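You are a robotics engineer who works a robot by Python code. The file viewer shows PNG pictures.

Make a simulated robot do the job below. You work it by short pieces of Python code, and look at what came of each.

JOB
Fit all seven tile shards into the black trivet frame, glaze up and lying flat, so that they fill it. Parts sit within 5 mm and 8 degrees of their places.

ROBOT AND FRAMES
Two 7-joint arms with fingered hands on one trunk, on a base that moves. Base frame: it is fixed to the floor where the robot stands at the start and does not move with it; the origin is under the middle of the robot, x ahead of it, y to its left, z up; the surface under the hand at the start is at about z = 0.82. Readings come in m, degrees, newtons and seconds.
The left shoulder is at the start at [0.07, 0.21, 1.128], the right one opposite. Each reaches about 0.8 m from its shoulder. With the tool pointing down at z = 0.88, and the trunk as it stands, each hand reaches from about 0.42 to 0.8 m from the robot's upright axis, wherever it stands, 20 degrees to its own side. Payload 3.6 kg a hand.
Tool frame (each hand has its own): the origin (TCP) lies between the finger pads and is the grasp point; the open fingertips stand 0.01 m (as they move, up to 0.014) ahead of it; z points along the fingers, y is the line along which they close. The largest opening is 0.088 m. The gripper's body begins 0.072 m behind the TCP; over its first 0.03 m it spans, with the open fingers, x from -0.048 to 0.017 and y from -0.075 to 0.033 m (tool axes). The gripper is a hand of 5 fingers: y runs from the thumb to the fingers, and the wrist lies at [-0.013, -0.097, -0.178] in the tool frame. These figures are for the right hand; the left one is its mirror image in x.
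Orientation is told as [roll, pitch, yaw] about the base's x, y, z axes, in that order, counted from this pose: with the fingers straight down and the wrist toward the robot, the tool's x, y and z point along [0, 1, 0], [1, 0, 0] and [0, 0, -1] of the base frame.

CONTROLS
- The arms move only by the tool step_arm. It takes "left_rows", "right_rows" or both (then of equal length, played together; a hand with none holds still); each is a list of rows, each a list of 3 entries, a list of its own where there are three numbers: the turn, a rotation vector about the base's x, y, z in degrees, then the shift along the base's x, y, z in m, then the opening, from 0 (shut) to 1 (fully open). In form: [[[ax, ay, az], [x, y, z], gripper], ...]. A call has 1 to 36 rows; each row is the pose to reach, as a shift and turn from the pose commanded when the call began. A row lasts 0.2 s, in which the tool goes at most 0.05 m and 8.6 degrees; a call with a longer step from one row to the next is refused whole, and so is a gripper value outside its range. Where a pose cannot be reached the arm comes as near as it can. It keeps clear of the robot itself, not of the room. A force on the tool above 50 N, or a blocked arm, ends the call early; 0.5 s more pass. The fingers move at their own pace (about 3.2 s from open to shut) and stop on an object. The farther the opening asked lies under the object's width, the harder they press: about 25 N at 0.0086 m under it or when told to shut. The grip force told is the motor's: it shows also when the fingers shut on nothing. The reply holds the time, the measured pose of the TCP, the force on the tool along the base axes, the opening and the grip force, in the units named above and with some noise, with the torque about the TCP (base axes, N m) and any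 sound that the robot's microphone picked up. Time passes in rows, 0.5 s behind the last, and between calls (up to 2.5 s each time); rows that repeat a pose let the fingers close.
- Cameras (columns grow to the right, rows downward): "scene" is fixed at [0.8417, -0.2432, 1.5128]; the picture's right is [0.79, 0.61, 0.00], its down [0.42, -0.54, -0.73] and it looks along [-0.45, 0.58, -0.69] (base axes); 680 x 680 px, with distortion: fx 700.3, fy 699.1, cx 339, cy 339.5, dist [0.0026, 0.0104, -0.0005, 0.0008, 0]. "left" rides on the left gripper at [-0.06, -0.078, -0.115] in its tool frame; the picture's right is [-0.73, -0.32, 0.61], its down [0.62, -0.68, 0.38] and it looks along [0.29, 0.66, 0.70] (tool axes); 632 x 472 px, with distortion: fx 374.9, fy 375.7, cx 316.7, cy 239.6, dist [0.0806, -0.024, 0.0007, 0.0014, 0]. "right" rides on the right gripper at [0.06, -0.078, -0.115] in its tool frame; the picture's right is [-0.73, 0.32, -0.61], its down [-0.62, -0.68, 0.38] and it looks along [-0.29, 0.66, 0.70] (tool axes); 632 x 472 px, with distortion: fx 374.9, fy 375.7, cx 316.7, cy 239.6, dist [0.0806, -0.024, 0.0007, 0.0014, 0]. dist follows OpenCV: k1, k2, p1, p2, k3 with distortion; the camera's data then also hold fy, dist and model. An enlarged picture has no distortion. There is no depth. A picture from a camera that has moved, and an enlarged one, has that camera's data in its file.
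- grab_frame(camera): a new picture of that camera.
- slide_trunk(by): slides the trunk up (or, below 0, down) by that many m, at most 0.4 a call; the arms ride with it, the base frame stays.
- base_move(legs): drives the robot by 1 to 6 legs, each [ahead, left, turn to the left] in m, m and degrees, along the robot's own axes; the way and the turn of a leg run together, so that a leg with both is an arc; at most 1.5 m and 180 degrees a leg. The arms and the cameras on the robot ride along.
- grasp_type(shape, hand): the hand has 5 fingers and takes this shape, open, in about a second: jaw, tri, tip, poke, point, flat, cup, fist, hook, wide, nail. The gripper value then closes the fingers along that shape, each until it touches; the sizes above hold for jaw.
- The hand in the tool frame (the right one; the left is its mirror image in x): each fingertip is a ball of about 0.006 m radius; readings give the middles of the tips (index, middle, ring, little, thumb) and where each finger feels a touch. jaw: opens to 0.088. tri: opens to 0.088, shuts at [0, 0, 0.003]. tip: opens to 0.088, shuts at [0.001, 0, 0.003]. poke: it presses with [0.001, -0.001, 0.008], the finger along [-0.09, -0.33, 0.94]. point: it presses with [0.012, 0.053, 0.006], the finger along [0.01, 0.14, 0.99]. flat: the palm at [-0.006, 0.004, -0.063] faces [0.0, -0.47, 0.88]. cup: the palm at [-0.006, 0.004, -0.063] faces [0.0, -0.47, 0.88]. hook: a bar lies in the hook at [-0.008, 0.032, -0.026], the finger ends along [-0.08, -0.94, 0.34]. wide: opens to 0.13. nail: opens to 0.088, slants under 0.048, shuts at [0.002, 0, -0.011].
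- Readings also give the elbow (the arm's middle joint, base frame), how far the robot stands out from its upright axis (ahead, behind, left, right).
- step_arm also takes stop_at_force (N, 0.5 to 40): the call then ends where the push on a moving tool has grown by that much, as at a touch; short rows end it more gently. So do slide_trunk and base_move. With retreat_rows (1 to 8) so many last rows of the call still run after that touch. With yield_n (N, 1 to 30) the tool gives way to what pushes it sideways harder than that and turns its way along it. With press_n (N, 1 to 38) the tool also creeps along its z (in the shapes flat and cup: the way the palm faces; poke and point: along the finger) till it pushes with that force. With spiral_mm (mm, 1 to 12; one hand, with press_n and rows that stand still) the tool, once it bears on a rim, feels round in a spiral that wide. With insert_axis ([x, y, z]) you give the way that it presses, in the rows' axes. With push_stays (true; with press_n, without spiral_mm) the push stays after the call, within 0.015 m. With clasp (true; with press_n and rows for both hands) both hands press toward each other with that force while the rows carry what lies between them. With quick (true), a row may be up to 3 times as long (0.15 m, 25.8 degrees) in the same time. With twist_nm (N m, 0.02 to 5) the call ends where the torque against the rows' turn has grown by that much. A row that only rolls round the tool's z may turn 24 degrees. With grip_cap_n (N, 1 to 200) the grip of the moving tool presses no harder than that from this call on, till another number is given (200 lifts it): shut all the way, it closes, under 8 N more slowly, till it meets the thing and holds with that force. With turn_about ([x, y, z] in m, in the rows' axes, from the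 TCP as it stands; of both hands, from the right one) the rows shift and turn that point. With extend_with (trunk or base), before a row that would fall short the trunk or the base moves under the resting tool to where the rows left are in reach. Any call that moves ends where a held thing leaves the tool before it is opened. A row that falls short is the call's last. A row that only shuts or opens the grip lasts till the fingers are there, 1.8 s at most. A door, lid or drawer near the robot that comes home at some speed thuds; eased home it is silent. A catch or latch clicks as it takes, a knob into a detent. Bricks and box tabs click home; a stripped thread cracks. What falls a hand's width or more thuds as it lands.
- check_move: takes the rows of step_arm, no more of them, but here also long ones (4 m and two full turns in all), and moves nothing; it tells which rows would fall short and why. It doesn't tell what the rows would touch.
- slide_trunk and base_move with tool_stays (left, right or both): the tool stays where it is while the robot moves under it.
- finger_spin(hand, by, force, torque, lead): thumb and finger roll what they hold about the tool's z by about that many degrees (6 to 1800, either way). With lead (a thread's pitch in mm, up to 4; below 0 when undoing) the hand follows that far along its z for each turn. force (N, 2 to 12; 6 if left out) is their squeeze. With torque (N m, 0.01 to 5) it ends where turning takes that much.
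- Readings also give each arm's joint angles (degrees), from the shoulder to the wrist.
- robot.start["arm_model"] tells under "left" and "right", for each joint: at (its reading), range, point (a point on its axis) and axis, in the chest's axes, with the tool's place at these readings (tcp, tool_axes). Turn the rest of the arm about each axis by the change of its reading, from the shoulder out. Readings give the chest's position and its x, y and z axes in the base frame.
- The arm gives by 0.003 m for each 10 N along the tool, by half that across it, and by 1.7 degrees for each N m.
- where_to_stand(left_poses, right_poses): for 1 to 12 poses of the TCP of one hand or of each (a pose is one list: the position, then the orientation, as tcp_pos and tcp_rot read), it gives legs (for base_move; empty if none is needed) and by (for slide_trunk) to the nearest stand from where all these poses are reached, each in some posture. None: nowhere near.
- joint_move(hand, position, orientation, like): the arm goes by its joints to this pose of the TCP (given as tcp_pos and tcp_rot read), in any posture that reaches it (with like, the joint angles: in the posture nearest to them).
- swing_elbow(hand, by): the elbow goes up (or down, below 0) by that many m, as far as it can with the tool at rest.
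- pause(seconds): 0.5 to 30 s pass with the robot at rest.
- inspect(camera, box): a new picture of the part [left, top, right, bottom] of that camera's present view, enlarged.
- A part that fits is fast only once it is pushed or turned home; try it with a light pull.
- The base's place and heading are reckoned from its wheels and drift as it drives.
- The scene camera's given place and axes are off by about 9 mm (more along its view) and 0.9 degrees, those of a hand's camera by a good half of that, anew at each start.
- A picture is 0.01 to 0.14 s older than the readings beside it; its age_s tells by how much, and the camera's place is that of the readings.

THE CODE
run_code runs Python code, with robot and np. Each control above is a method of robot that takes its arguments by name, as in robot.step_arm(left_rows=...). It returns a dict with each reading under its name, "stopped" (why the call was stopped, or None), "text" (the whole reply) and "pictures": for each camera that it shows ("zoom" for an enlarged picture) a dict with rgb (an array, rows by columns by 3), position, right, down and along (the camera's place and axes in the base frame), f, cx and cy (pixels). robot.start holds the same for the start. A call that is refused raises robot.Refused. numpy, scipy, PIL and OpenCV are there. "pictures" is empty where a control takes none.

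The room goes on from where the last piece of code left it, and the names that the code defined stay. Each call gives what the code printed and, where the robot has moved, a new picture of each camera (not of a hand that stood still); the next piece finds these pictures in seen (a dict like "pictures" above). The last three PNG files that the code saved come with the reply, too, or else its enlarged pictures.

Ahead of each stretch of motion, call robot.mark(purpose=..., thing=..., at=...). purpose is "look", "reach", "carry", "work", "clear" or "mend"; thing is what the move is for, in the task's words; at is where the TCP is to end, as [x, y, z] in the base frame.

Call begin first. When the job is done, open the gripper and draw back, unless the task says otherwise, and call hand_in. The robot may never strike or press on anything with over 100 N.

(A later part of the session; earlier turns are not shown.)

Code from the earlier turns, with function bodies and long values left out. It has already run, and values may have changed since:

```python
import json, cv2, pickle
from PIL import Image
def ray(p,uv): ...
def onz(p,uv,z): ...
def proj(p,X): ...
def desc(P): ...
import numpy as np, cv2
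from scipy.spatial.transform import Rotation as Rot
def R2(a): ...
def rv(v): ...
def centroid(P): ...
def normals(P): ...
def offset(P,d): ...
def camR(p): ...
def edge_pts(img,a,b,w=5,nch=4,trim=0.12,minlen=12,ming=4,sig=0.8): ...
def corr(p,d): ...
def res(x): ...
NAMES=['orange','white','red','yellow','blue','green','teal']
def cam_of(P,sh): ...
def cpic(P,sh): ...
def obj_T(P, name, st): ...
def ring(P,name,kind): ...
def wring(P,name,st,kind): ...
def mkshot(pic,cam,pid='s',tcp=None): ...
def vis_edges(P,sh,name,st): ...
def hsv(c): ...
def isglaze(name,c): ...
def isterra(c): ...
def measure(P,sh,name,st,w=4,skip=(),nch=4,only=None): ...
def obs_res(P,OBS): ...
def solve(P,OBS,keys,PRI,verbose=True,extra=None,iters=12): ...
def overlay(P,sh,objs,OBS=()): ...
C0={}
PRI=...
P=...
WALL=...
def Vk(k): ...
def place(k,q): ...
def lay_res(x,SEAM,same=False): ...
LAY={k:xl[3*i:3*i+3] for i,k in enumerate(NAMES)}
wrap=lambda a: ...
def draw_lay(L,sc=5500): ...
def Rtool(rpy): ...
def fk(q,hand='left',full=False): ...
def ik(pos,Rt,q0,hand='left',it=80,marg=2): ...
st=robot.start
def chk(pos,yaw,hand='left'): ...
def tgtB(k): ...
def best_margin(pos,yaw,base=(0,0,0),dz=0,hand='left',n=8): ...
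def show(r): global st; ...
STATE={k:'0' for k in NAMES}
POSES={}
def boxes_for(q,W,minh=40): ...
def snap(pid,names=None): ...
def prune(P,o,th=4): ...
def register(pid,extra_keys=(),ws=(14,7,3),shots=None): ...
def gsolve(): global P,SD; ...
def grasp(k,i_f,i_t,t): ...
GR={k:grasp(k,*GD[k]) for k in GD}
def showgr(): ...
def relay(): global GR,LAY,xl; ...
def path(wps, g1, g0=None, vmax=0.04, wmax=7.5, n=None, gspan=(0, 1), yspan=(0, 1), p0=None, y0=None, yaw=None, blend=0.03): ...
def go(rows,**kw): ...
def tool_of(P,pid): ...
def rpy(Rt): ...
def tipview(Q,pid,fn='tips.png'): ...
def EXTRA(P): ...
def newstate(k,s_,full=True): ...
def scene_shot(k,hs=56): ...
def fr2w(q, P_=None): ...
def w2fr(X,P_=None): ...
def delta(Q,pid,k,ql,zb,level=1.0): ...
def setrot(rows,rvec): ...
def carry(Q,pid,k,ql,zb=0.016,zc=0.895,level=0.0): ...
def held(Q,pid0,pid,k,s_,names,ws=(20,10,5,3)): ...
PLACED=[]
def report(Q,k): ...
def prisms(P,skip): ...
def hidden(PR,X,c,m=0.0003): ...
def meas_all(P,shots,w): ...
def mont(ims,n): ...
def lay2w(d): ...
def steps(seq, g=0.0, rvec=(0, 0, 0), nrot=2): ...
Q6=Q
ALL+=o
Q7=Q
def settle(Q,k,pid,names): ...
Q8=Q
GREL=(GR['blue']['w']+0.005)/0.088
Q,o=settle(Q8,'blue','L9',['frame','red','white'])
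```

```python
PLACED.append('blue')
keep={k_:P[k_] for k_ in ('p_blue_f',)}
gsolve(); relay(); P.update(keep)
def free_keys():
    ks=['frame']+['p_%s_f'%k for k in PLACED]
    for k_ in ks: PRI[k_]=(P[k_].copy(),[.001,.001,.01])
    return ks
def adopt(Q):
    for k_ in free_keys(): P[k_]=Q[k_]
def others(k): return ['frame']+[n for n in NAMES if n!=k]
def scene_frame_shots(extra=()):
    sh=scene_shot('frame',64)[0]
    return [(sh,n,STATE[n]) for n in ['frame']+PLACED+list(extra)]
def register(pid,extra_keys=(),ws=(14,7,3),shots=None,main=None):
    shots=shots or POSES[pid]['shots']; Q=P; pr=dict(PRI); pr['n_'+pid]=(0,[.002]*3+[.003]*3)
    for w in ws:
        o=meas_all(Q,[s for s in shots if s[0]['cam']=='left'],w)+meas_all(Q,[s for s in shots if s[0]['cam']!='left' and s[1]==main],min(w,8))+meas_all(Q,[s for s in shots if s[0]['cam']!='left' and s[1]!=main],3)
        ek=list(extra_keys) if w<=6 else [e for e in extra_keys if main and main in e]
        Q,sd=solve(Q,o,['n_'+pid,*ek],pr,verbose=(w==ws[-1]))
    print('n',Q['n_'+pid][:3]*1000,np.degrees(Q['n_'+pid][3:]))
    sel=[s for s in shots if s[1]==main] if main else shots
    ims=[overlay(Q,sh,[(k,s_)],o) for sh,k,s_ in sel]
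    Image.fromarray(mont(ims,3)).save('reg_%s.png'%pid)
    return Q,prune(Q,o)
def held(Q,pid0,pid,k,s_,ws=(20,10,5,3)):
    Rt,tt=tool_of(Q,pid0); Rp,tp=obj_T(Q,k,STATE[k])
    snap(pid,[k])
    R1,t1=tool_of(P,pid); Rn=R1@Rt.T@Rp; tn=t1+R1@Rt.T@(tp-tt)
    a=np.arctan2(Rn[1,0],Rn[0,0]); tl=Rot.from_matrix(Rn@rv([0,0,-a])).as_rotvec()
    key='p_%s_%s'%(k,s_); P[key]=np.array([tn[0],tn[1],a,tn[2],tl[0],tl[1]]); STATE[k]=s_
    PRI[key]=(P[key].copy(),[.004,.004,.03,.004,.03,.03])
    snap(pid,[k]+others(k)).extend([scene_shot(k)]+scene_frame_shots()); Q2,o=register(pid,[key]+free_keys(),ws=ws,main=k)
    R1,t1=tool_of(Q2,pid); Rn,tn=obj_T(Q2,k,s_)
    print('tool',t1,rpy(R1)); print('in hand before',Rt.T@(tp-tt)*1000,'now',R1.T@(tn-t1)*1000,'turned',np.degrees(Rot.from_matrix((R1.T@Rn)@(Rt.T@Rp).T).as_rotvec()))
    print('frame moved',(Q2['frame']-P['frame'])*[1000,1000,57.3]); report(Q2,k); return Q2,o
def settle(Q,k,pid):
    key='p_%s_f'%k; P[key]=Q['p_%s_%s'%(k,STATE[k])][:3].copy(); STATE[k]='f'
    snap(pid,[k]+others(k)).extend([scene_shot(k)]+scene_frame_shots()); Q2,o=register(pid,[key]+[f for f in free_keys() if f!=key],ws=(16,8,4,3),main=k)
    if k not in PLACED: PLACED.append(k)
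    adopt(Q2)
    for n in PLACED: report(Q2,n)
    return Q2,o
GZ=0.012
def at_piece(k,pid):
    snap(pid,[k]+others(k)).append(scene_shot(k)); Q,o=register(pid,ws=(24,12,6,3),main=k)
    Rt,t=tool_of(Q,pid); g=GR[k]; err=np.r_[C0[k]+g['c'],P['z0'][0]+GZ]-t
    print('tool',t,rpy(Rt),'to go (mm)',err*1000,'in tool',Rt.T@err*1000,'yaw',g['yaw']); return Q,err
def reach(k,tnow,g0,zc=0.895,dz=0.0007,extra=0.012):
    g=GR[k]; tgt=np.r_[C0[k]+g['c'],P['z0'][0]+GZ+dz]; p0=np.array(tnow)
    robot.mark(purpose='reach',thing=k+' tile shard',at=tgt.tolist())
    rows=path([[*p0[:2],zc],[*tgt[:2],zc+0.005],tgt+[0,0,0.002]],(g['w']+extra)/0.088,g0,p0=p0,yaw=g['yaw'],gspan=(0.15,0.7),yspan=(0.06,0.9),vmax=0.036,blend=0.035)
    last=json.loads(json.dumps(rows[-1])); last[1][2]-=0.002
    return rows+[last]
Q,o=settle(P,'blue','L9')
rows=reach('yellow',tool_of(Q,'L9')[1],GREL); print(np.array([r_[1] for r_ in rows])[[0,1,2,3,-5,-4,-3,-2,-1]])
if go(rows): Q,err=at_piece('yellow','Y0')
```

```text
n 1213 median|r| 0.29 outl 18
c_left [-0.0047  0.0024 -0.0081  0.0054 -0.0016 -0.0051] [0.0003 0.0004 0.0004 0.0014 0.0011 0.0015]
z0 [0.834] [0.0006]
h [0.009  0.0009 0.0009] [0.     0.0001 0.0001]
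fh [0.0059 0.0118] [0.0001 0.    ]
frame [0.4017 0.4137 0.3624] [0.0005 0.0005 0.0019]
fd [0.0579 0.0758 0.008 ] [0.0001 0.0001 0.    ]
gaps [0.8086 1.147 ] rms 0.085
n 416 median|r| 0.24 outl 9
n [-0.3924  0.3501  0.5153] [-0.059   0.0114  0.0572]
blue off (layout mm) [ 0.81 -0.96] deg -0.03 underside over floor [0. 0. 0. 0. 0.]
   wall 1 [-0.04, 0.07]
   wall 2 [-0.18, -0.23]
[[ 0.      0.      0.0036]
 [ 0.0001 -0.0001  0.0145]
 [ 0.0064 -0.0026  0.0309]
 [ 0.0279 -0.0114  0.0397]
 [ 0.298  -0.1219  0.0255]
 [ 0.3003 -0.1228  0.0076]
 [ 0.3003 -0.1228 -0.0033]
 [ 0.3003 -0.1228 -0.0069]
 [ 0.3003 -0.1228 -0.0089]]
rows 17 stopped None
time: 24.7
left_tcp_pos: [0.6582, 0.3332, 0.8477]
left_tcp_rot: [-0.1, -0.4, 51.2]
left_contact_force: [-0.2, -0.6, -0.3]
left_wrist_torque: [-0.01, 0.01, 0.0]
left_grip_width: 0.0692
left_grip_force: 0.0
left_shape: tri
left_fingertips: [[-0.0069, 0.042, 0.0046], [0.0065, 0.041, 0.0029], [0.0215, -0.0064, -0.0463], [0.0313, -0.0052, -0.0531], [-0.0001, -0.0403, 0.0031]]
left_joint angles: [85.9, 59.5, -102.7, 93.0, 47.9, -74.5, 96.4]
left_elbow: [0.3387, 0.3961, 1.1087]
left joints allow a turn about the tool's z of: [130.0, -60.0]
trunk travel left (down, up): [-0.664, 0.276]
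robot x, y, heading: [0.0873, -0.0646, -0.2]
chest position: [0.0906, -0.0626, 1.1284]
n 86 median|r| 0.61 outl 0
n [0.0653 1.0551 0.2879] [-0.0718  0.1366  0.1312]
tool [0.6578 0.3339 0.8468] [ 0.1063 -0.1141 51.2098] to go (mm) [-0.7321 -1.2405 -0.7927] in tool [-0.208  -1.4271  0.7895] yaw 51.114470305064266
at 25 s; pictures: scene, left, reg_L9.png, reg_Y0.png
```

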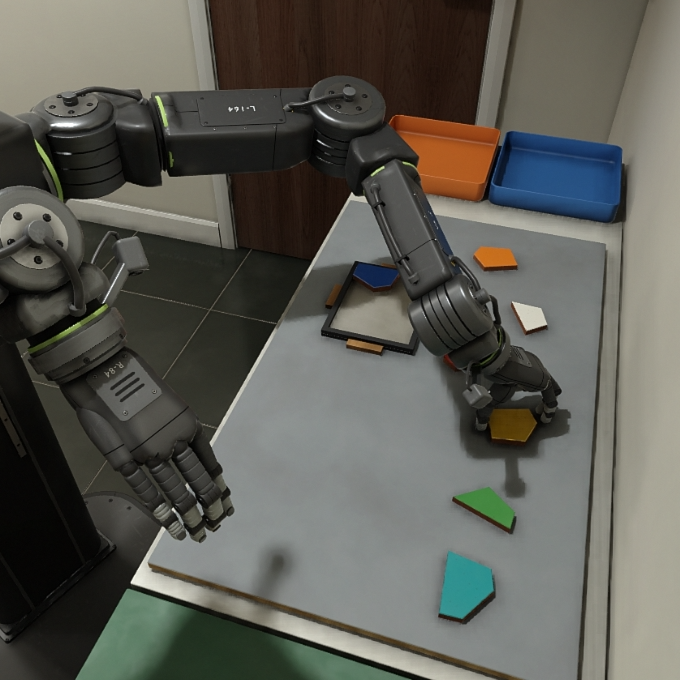

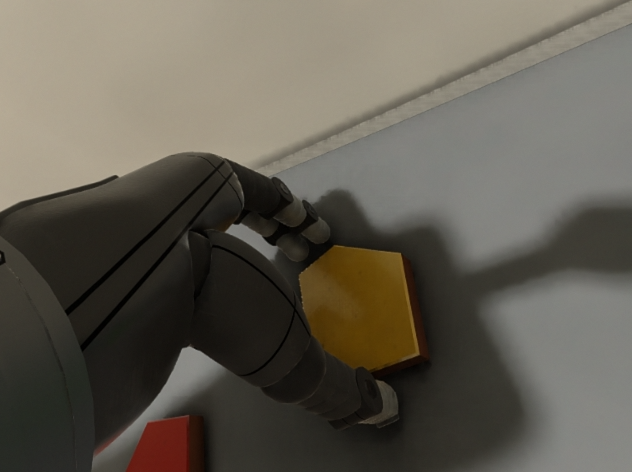

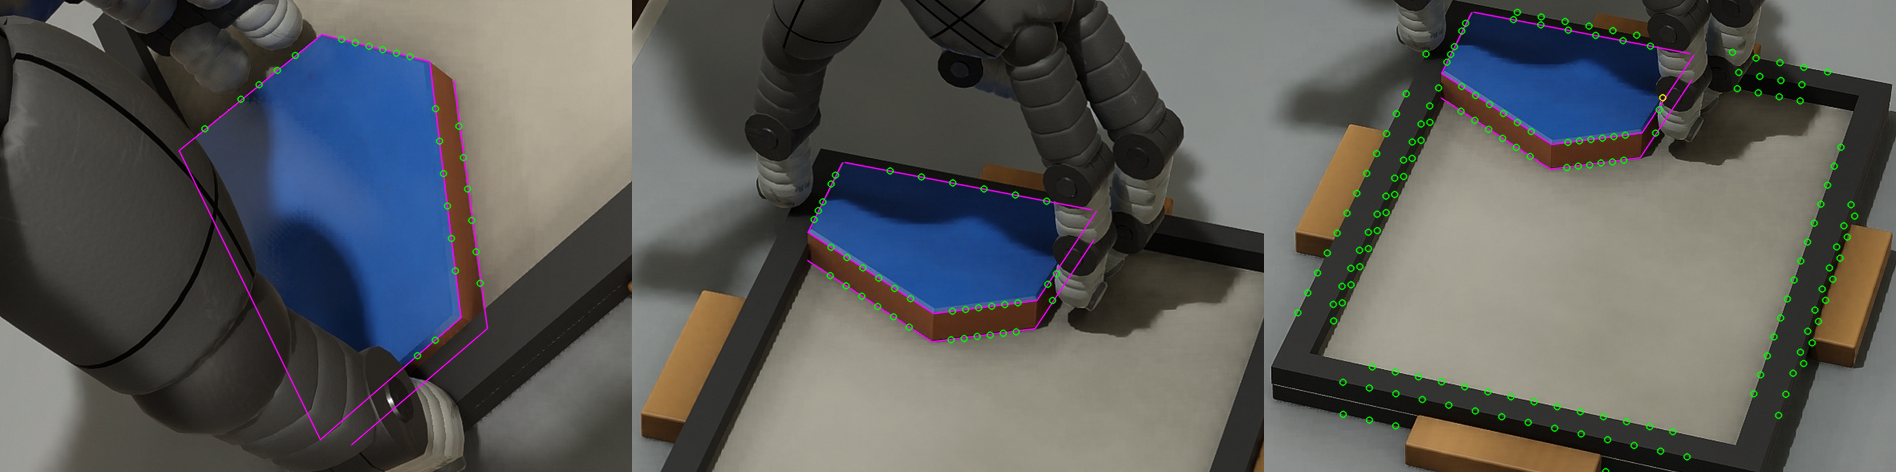

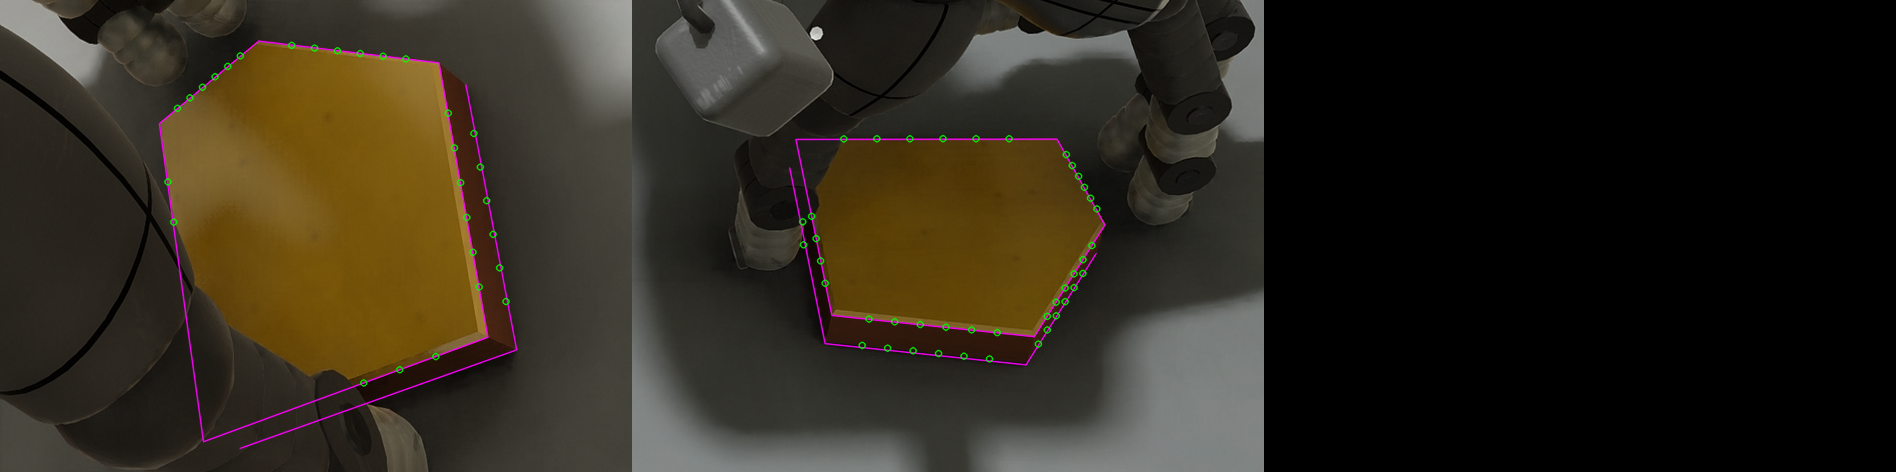

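```python
def grip(k,err,pid,extra=0.012,cap=8):
    g0=(GR[k]['w']+extra)/0.088; e=np.asarray(err).tolist()
    go([[[0,0,0],e,g0-0.04],[[0,0,0],e,0.0]],grip_cap_n=cap)
    newstate(k,'g'); key='p_%s_g'%k; PRI[key]=(P[key].copy(),[.003,.003,.03,.001,.02,.02])
    snap(pid,[k]+others(k)).append(scene_shot(k)); Q,o=register(pid,[key],ws=(20,10,5,3),main=k)
    Rt,t=tool_of(Q,pid); Rp,tp=obj_T(Q,k,'g')
    print('shard moved',(Q[key]-P[key])*[1e3,1e3,57.3,1e3,57.3,57.3],'in hand',Rt.T@(tp-t)*1000)
    tc=st.get('left_touch'); print(repr(tc))
    ok=abs(st['left_grip_width']-GR[k]['w']+0.003)<0.004 and st['left_grip_force']>cap-2
    return Q,ok
Qg,ok=grip('yellow',err,'Y1')
if ok and carry(Qg,'Y1','yellow',LAY['yellow']+[0.0008,0.0025,0],zb=0.015,level=0.5):
    Q,o=held(Qg,'Y1','Y2','yellow','h')
```

```text
rows 2 stopped None
time: 26.5
left_tcp_pos: [0.6582, 0.3321, 0.8459]
left_tcp_rot: [-0.1, -0.4, 51.2]
left_contact_force: [-0.1, 0.3, 0.2]
left_wrist_torque: [0.03, 0.0, 0.03]
left_grip_width: 0.0532
left_grip_force: 8.1
left_shape: tri
left_fingertips: [[-0.0072, 0.0336, 0.0031], [0.007, 0.0326, 0.0031], [0.0212, -0.0054, -0.0506], [0.0302, -0.0074, -0.0553], [0.0008, -0.0334, 0.0013]]
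left_touch: [[-0.0067, 0.0291, 0.0029], [0.0068, 0.0295, 0.0029], -, -, [-0.0011, -0.0288, 0.002]]
left_joint angles: [85.7, 59.5, -102.7, 93.2, 47.7, -74.6, 96.7]
left_elbow: [0.3367, 0.3956, 1.1065]
left joints allow a turn about the tool's z of: [130.0, -60.0]
trunk travel left (down, up): [-0.664, 0.276]
robot x, y, heading: [0.0873, -0.0646, -0.2]
chest position: [0.0906, -0.0625, 1.1284]
n 75 median|r| 0.31 outl 3
n [-1.0556  0.7299  0.2114] [ 0.0658 -0.0699  0.0659]
shard moved [ 0.034   0.7658  1.0599 -0.4066  0.2463  0.31  ] in hand [-7.7351 -1.1383 11.5265]
[[-0.0067, 0.0291, 0.0029], [0.0068, 0.0295, 0.0029], None, None, [-0.0011, -0.0288, 0.002]]
turn [  -0.5251    0.2453 -108.764 ] to [0.4225 0.468  0.8671]
rows 24 stopped None
time: 31.8
left_tcp_pos: [0.422, 0.4682, 0.8672]
left_tcp_rot: [-0.8, -0.2, -57.6]
left_contact_force: [-0.1, 0.1, -0.7]
left_wrist_torque: [-0.03, 0.0, -0.02]
left_grip_width: 0.0526
left_grip_force: 7.9
left_shape: tri
left_fingertips: [[-0.0072, 0.0336, 0.0031], [0.007, 0.0326, 0.0031], [0.0205, -0.004, -0.0551], [0.031, -0.0055, -0.0591], [0.0008, -0.0334, 0.0013]]
left_touch: [[-0.0075, 0.029, 0.0029], [0.007, 0.0292, 0.003], -, -, [-0.0011, -0.0296, 0.0022]]
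left_joint angles: [95.1, 103.2, -108.4, 87.1, 127.9, -69.7, -84.8]
left_elbow: [0.1173, 0.4514, 1.119]
left joints allow a turn about the tool's z of: [20.0, -130.0]
trunk travel left (down, up): [-0.664, 0.276]
robot x, y, heading: [0.0873, -0.0646, -0.2]
chest position: [0.0895, -0.0619, 1.1276]
n 386 median|r| 0.24 outl 6
n [0.6226 0.4291 0.4049] [-0.0836  0.0086  0.0266]
tool [0.4211 0.469  0.8668] [ -0.7936  -0.1471 -57.6424]
in hand before [-7.7351 -1.1383 11.5265] now [-8.0849 -1.489  11.6159] turned [ 0.3516  0.152  -0.3418]
frame moved [-0.017  -0.0141  0.0174]
yellow off (layout mm) [1.51 1.92] deg 0.23 underside over floor [15.5 15.  15.2 15.6 15.9]
   wall 2 [2.86, 2.64]
   wall 3 [2.47, 2.25]
   to blue [0.98, 0.76]
at 32 s; pictures: scene, left, reg_Y1.png, reg_Y2.png
```

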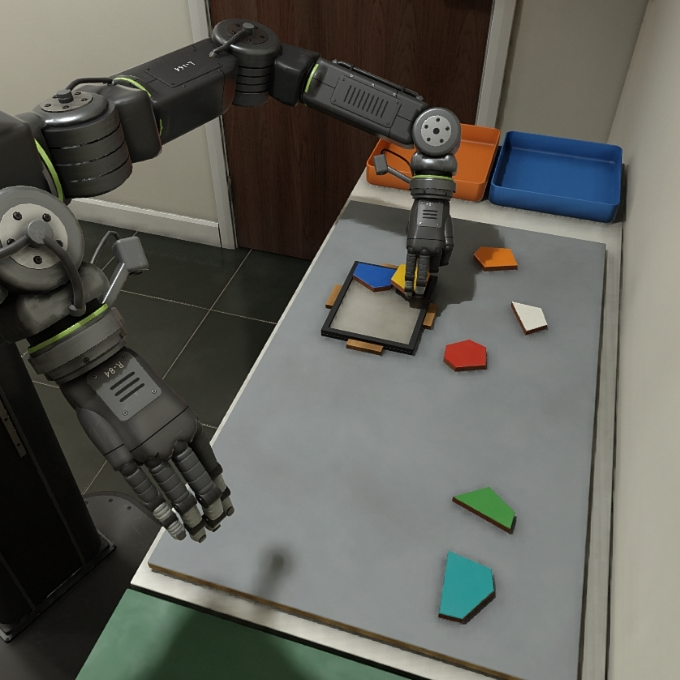

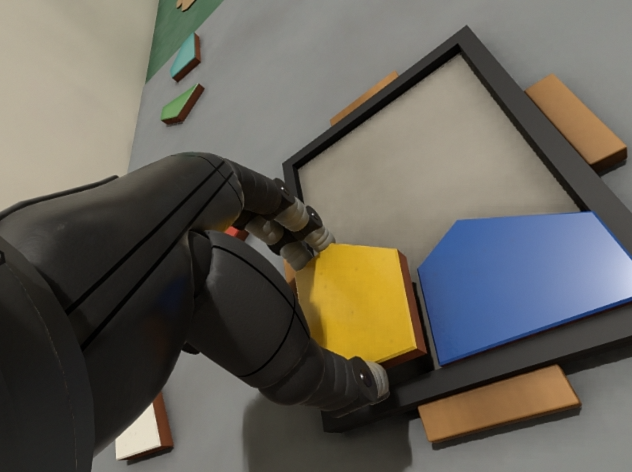

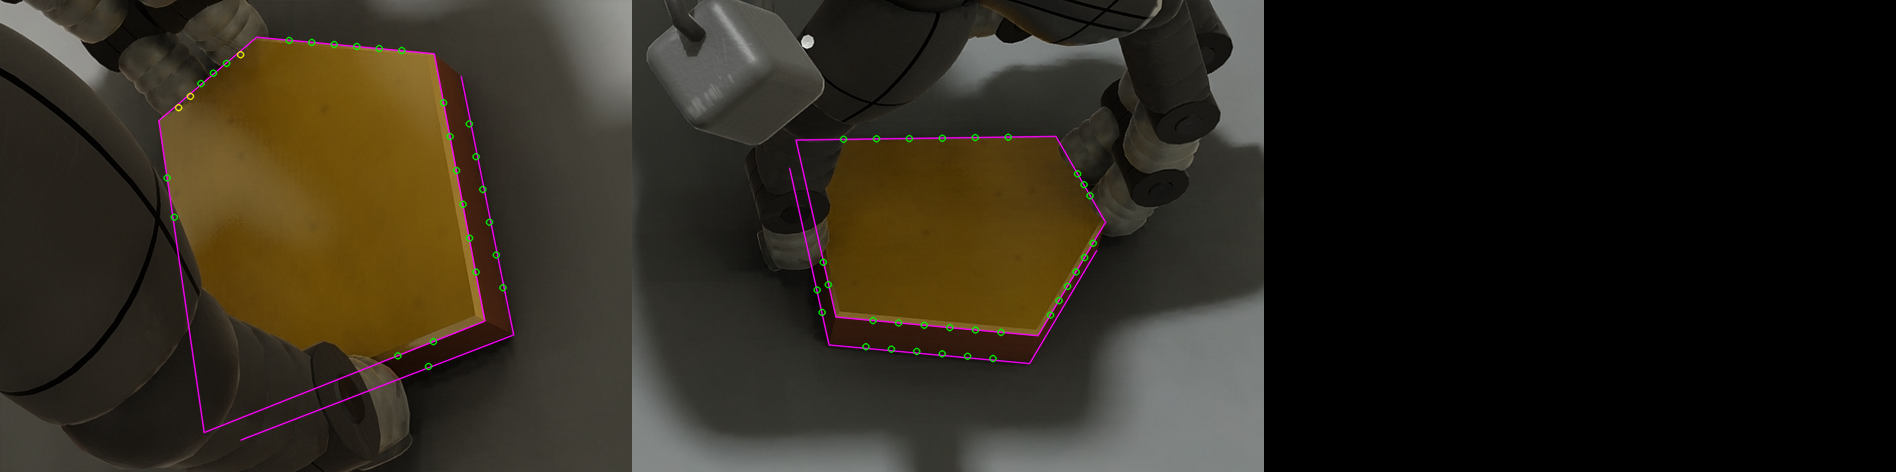

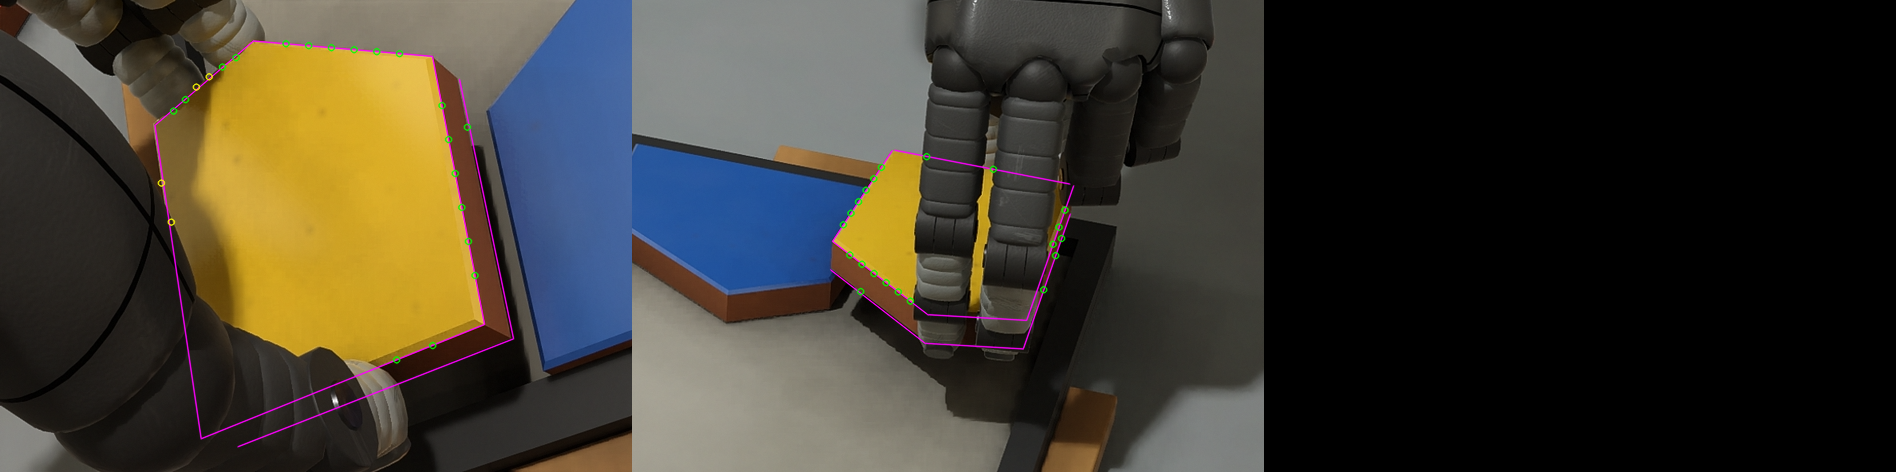

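```python
Qh=Q
go(steps([(-0.4,-0.2,-1.5),(-0.8,-0.4,-4),(-0.9,-0.6,-7),(-1.0,-0.8,-9.5),(-1.2,-1.1,-10.8),(-1.6,-1.7,-11.2),(-2.1,-2.4,-11.2),(-2.4,-2.8,-11.2)],rvec=(0,0,-0.2)),stop_at_force=3.5)
Q,o=held(Qh,'Y2','Y3','yellow','i',ws=(12,6,3))
```

```text
rows 8 stopped None
time: 33.9
left_tcp_pos: [0.4222, 0.4714, 0.8553]
left_tcp_rot: [-0.8, -0.3, -57.6]
left_contact_force: [-0.6, 0.4, 0.1]
left_wrist_torque: [-0.01, 0.01, -0.01]
left_grip_width: 0.0526
left_grip_force: 7.5
left_shape: tri
left_fingertips: [[-0.0079, 0.0332, 0.0035], [0.007, 0.0326, 0.0031], [0.0205, -0.004, -0.0551], [0.031, -0.0055, -0.0591], [0.0008, -0.0334, 0.0013]]
left_touch: [[-0.0084, 0.0297, 0.0032], [0.0067, 0.029, 0.003], -, -, [-0.0008, -0.03, 0.0023]]
left_joint angles: [94.5, 102.2, -110.2, 85.5, 129.3, -68.3, -86.9]
left_elbow: [0.1206, 0.4489, 1.113]
left joints allow a turn about the tool's z of: [20.0, -60.0]
trunk travel left (down, up): [-0.664, 0.276]
robot x, y, heading: [0.0873, -0.0646, -0.2]
chest position: [0.0896, -0.0619, 1.1276]
n 364 median|r| 0.23 outl 14
n [-0.1743  0.7988  0.9507] [-0.0005 -0.0179 -0.0039]
tool [0.4221 0.4721 0.8558] [ -0.7835  -0.141  -57.6382]
in hand before [-8.0849 -1.489  11.6159] now [-8.1083 -1.4103 11.7372] turned [-0.1363 -0.0191  0.0945]
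frame moved [-0.0067 -0.0082  0.0092]
yellow off (layout mm) [-0.56 -0.49] deg 0.15 underside over floor [4.3 3.9 4.1 4.4 4.7]
   wall 2 [0.42, 0.26]
   wall 3 [0.35, 0.21]
   to blue [2.73, 2.61]
at 34 s; pictures: scene, left, reg_Y3.png
```

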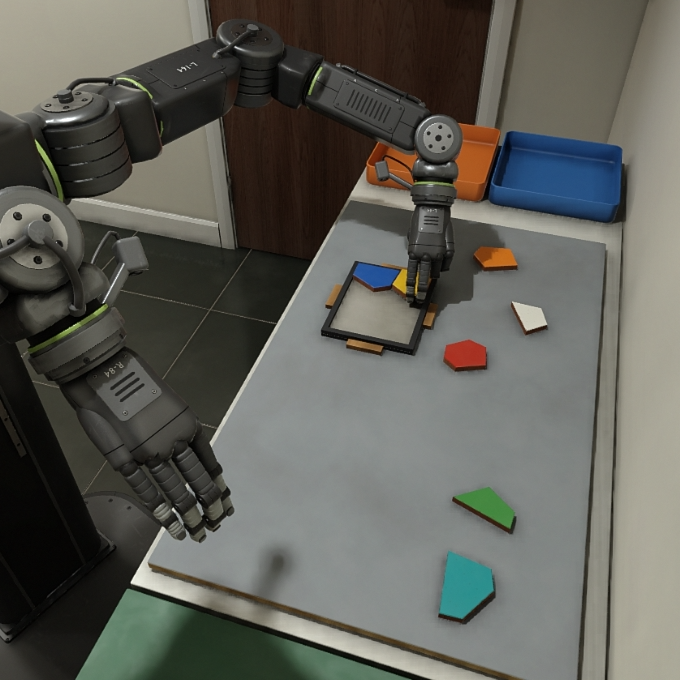

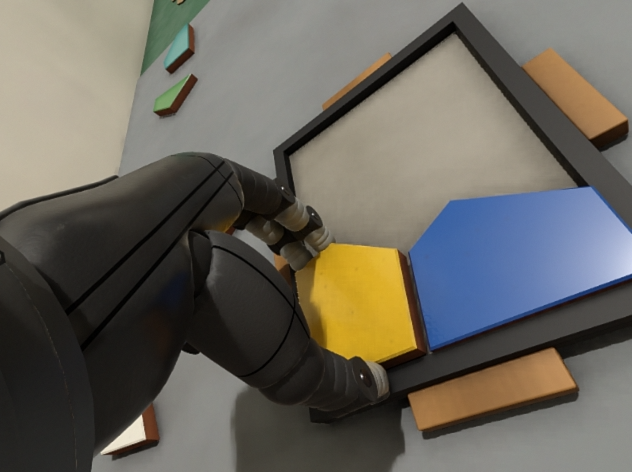

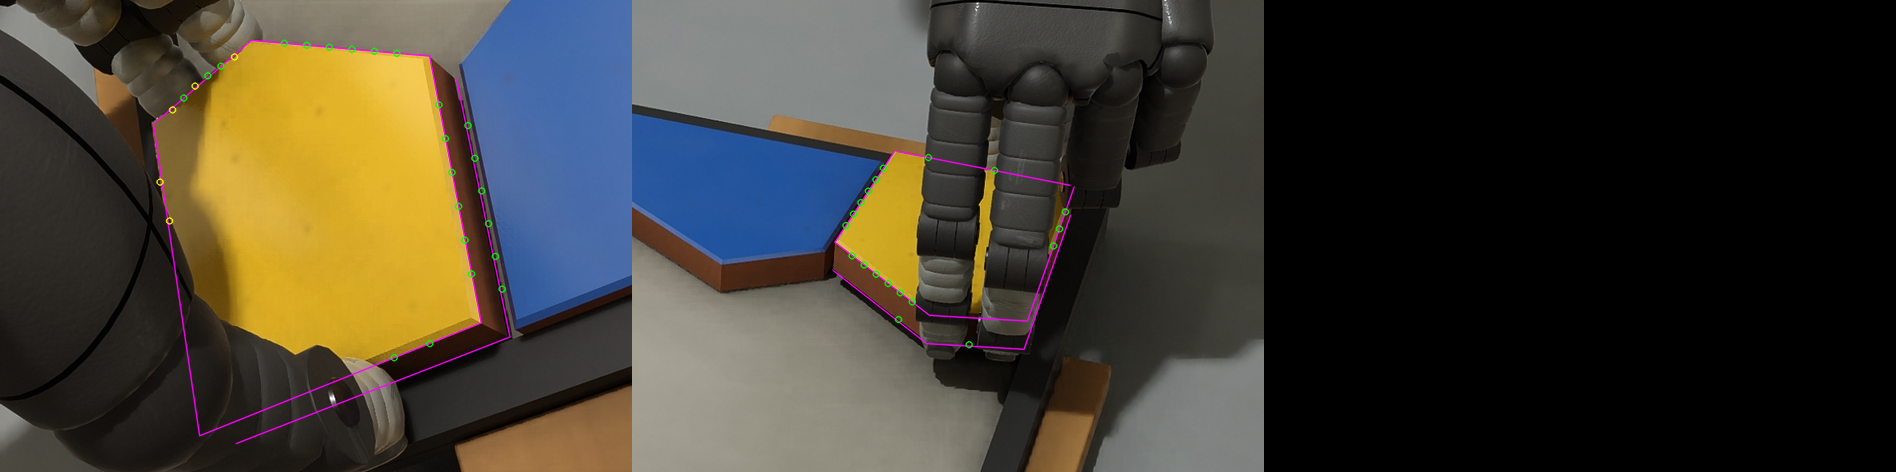

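```python
def release(Q,k,pid,extra=0.005):
    global GREL
    robot.mark(purpose='clear',thing=k+' tile shard',at=[*st['left_tcp_pos'][:2],0.89])
    GREL=(GR[k]['w']+extra)/0.088
    go(steps([(0,0,0,GREL)]))
    Q2,o=settle(Q,k,pid)
    r=np.concatenate(obs_res(Q2,[x for x in o if x['name']==k])); print(k,'edge points',len(r),'rms',r.std().round(2))
    L=w2fr(wring(Q2,k,'f','b'),Q2); F=ring(Q2,'frame','it')[:,:2]; nf=normals(F)
    gaps=[(F[s_]-L[j%len(L)])@nf[s_] for kk,e,s_ in WALL if kk==k for j in (e,e+1)]
    return Q2,(len(r)>40 and r.std()<1.2 and all(-0.0005<x<0.001 for x in gaps))
Q,ok=release(Q,'yellow','Y4'); print(ok)
if ok:
    rows=reach('teal',tool_of(Q,'Y4')[1],GREL)
    if go(rows): Q,err=at_piece('teal','T0')
```

```text
rows 1 stopped None
time: 35.5
left_tcp_pos: [0.422, 0.4714, 0.8555]
left_tcp_rot: [-0.8, -0.2, -57.6]
left_contact_force: [0.8, -0.2, 0.1]
left_mean force: [-0.07, 0.27, -0.16]
left_wrist_torque: [-0.03, 0.03, 0.02]
left_grip_width: 0.0617
left_grip_force: 0.1
left_shape: tri
left_fingertips: [[-0.0078, 0.0373, 0.0028], [0.0073, 0.0384, 0.0032], [0.0205, -0.006, -0.0472], [0.0317, -0.007, -0.0535], [-0.0001, -0.0388, 0.0019]]
left_joint angles: [94.5, 102.2, -110.2, 85.5, 129.2, -68.4, -86.9]
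left_elbow: [0.1206, 0.4489, 1.113]
left joints allow a turn about the tool's z of: [20.0, -60.0]
trunk travel left (down, up): [-0.664, 0.276]
robot x, y, heading: [0.0873, -0.0646, -0.2]
chest position: [0.0895, -0.062, 1.1276]
n 382 median|r| 0.35 outl 11
n [-0.2039  0.5777  0.7337] [-0.0036 -0.0508  0.0102]
blue off (layout mm) [ 0.93 -0.87] deg -0.03 underside over floor [0. 0. 0. 0. 0.]
   wall 1 [-0.16, -0.05]
   wall 2 [-0.09, -0.13]
   to yellow [2.32, 2.4]
yellow off (layout mm) [-0.33 -0.7 ] deg 0.07 underside over floor [0. 0. 0. 0. 0.]
   wall 2 [0.18, 0.09]
   wall 3 [0.54, 0.48]
   to blue [2.4, 2.32]
yellow edge points 49 rms 0.8
True
rows 23 stopped None
time: 40.9
left_tcp_pos: [0.7172, 0.1034, 0.848]
left_tcp_rot: [-0.5, -0.1, -65.8]
left_contact_force: [1.0, 0.8, -0.3]
left_wrist_torque: [0.03, 0.01, -0.02]
left_grip_width: 0.0777
left_grip_force: 0.0
left_shape: tri
left_fingertips: [[-0.0075, 0.0451, 0.0033], [0.0067, 0.045, 0.0035], [0.0205, -0.006, -0.0472], [0.0314, -0.0059, -0.0521], [0.0004, -0.0469, 0.0026]]
left_joint angles: [86.4, 35.2, -104.4, 62.6, 126.0, -47.9, -54.2]
left_elbow: [0.4216, 0.3003, 1.1042]
left joints allow a turn about the tool's z of: [30.0, -30.0]
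trunk travel left (down, up): [-0.664, 0.276]
robot x, y, heading: [0.0873, -0.0646, -0.2]
chest position: [0.0905, -0.0621, 1.1274]
n 27 median|r| 0.35 outl 0
n [-0.0198  1.7149 -0.4521] [-0.0091  0.1022 -0.0413]
tool [0.7171 0.105  0.8462] [ -0.6509  -0.0018 -65.8013] to go (mm) [-0.8131 -0.8991 -0.2285] in tool [-1.1075  0.4868  0.2411] yaw -65.79857000188325
at 41 s; pictures: scene, left, reg_Y4.png, reg_T0.png
```

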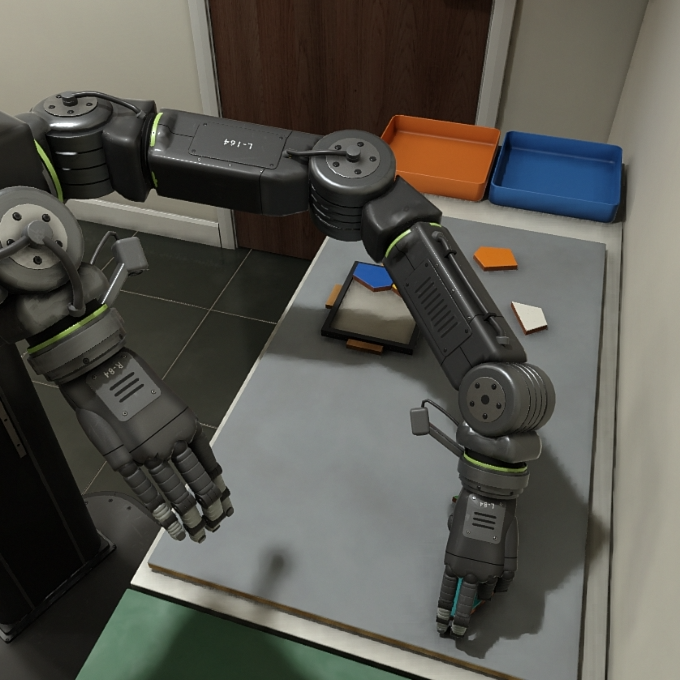

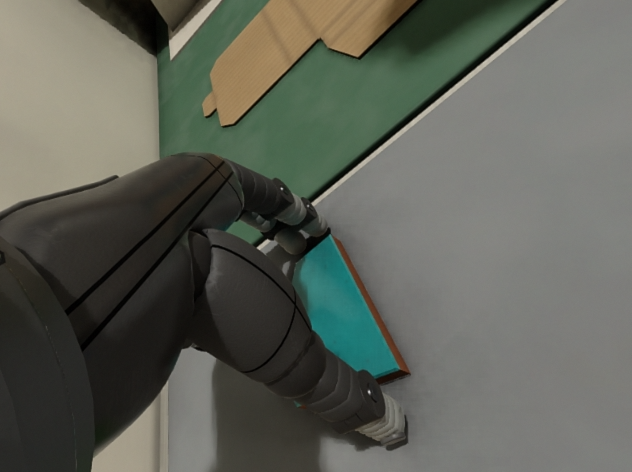

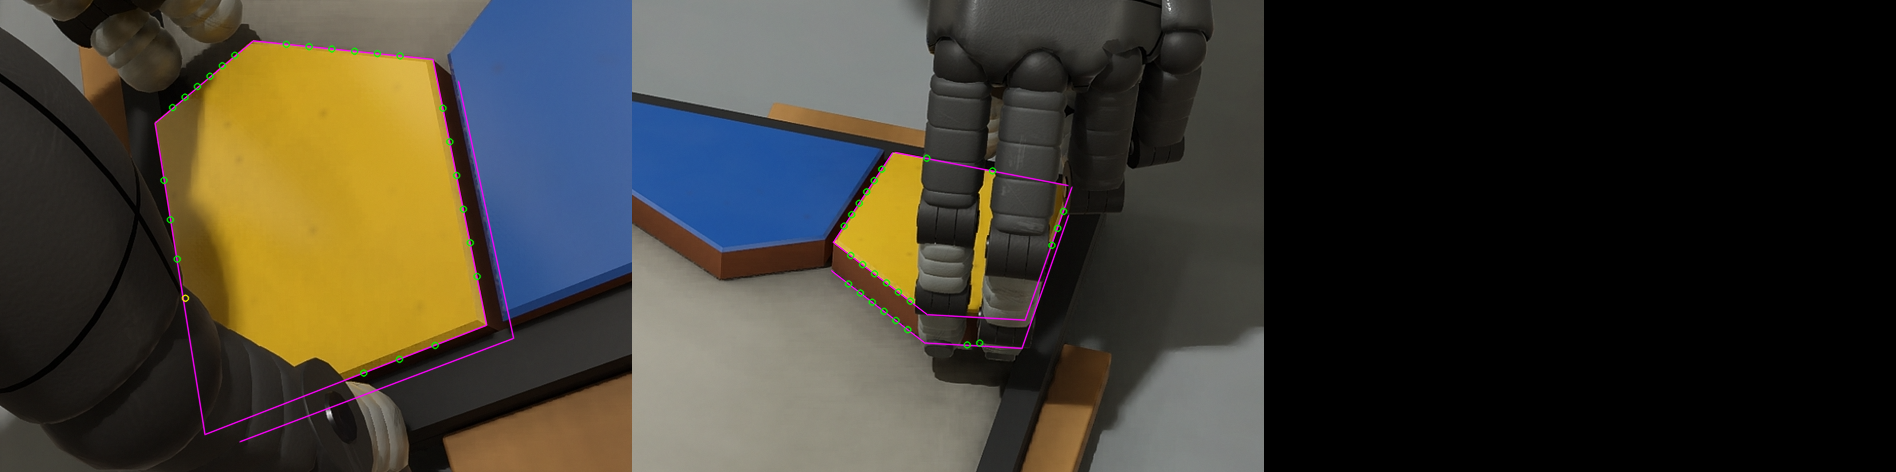

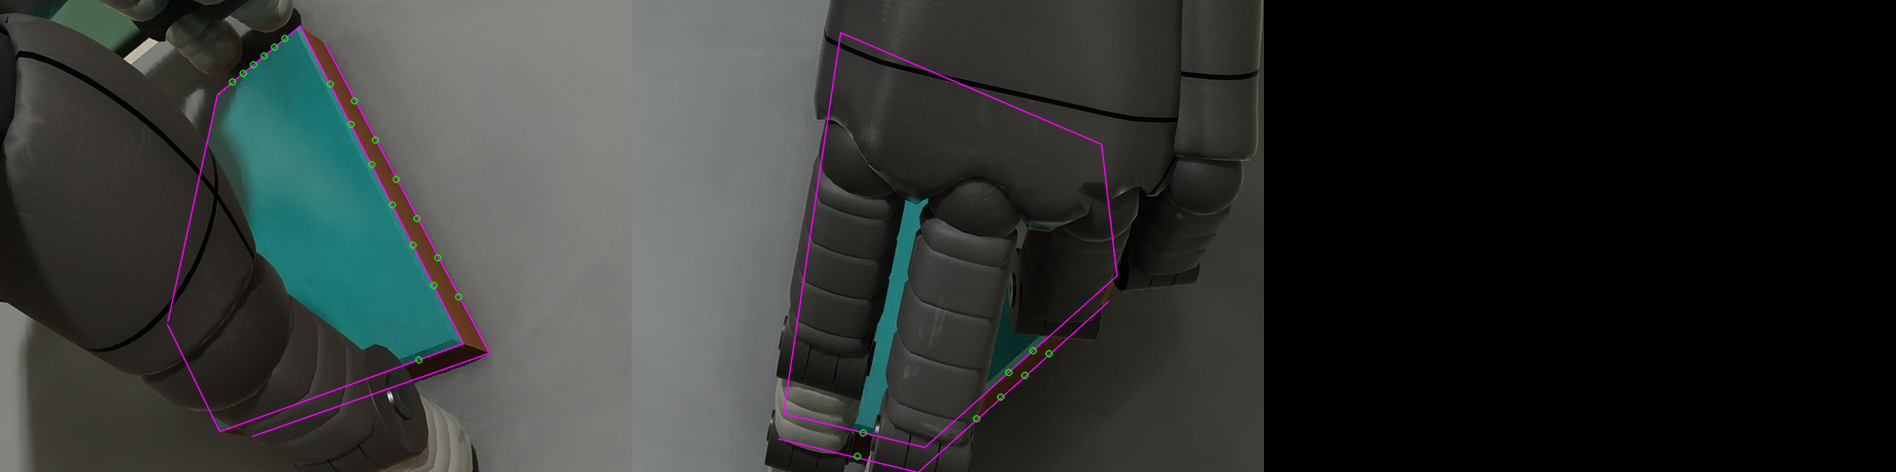

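```python
Rt,_=tool_of(Q,'T0'); e=Rt@np.array([-0.0004,0.0005,0.0])
Qg,ok=grip('teal',e,'T1',cap=10)
ok=ok and all(st['left_touch'][j] for j in (0,1,4)); print(ok)
if ok and carry(Qg,'T1','teal',LAY['teal']+[0.0015,-0.0015,0],zb=0.014,level=0.0):
    Q,o=held(Qg,'T1','T2','teal','h')
```

```text
rows 2 stopped None
time: 42.8
left_tcp_pos: [0.7182, 0.1019, 0.8467]
left_tcp_rot: [-0.5, 0.0, -65.8]
left_contact_force: [-0.1, -1.1, -0.1]
left_wrist_torque: [0.01, -0.03, 0.02]
left_grip_width: 0.0619
left_grip_force: 9.8
left_shape: tri
left_fingertips: [[-0.0069, 0.0386, 0.0025], [0.007, 0.0383, 0.0041], [0.0213, -0.0061, -0.0512], [0.031, -0.0054, -0.0573], [0.0004, -0.038, 0.0015]]
left_touch: [[-0.0075, 0.0335, 0.0031], [0.0072, 0.0335, 0.0038], -, -, [-0.0013, -0.0334, 0.0034]]
left_joint angles: [86.4, 35.0, -104.4, 62.4, 125.9, -47.9, -54.1]
left_elbow: [0.4242, 0.2977, 1.1027]
left joints allow a turn about the tool's z of: [30.0, -30.0]
trunk travel left (down, up): [-0.664, 0.276]
robot x, y, heading: [0.0873, -0.0646, -0.2]
chest position: [0.0905, -0.0621, 1.1274]
n 30 median|r| 0.46 outl 3
n [1.74   2.9977 0.5939] [-0.0109  0.0849 -0.0412]
shard moved [ 0.8501  0.4147  0.6972  0.1003  0.5626 -0.2249] in hand [10.2028  0.8338 12.6601]
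[[-0.0075, 0.0335, 0.0031], [0.0072, 0.0335, 0.0038], None, None, [-0.0013, -0.0334, 0.0034]]
True
turn [-0.3365 -0.842  85.7499] to [0.4435 0.3607 0.8665]
rows 21 stopped stopped in row 12 (left hand): the held thing left the tool; the commanded pose is now the measured one
time: 45.7
left_tcp_pos: [0.5649, 0.2465, 0.8968]
left_tcp_rot: [-0.1, -0.9, -16.4]
left_contact_force: [0.6, -0.7, 0.3]
left_wrist_torque: [-0.01, 0.02, 0.0]
left_grip_width: 0.0277
left_grip_force: 0.0
left_shape: tri
left_fingertips: [[-0.0072, 0.0201, 0.0032], [0.0069, 0.0224, 0.0029], [0.0205, -0.0063, -0.0454], [0.0314, -0.0069, -0.0511], [0.0001, -0.0184, 0.002]]
left_joint angles: [108.3, 80.5, -120.6, 120.7, 65.5, -44.0, 34.1]
left_elbow: [0.233, 0.4478, 1.1381]
left joints allow a turn about the tool's z of: [110.0, -100.0]
trunk travel left (down, up): [-0.664, 0.276]
robot x, y, heading: [0.0873, -0.0646, -0.2]
chest position: [0.0898, -0.0635, 1.1282]
stopped in row 12 (left hand): the held thing left the tool; the commanded pose is now the measured one
n 118 median|r| 0.12 outl 2
n [0.9576 0.2347 0.5718] [-0.0843 -0.1053  0.0193]
tool [0.5647 0.2468 0.8952] [ -0.1014  -0.7878 -16.4829]
in hand before [10.2028  0.8338 12.6601] now [ 9.6546  0.3388 13.3622] turned [ 0.0893  0.0549 -0.002 ]
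frame moved [ 0.008  -0.1056 -0.0169]
teal off (layout mm) [-76.7  154.44] deg -36.3 underside over floor [41.4 42.2 42.5 42.2 41.8]
   wall 0 [-168.89, -127.38]
   wall 3 [-68.96, -55.39]
at 47 s; pictures: scene, left, reg_T1.png, reg_T2.png
```

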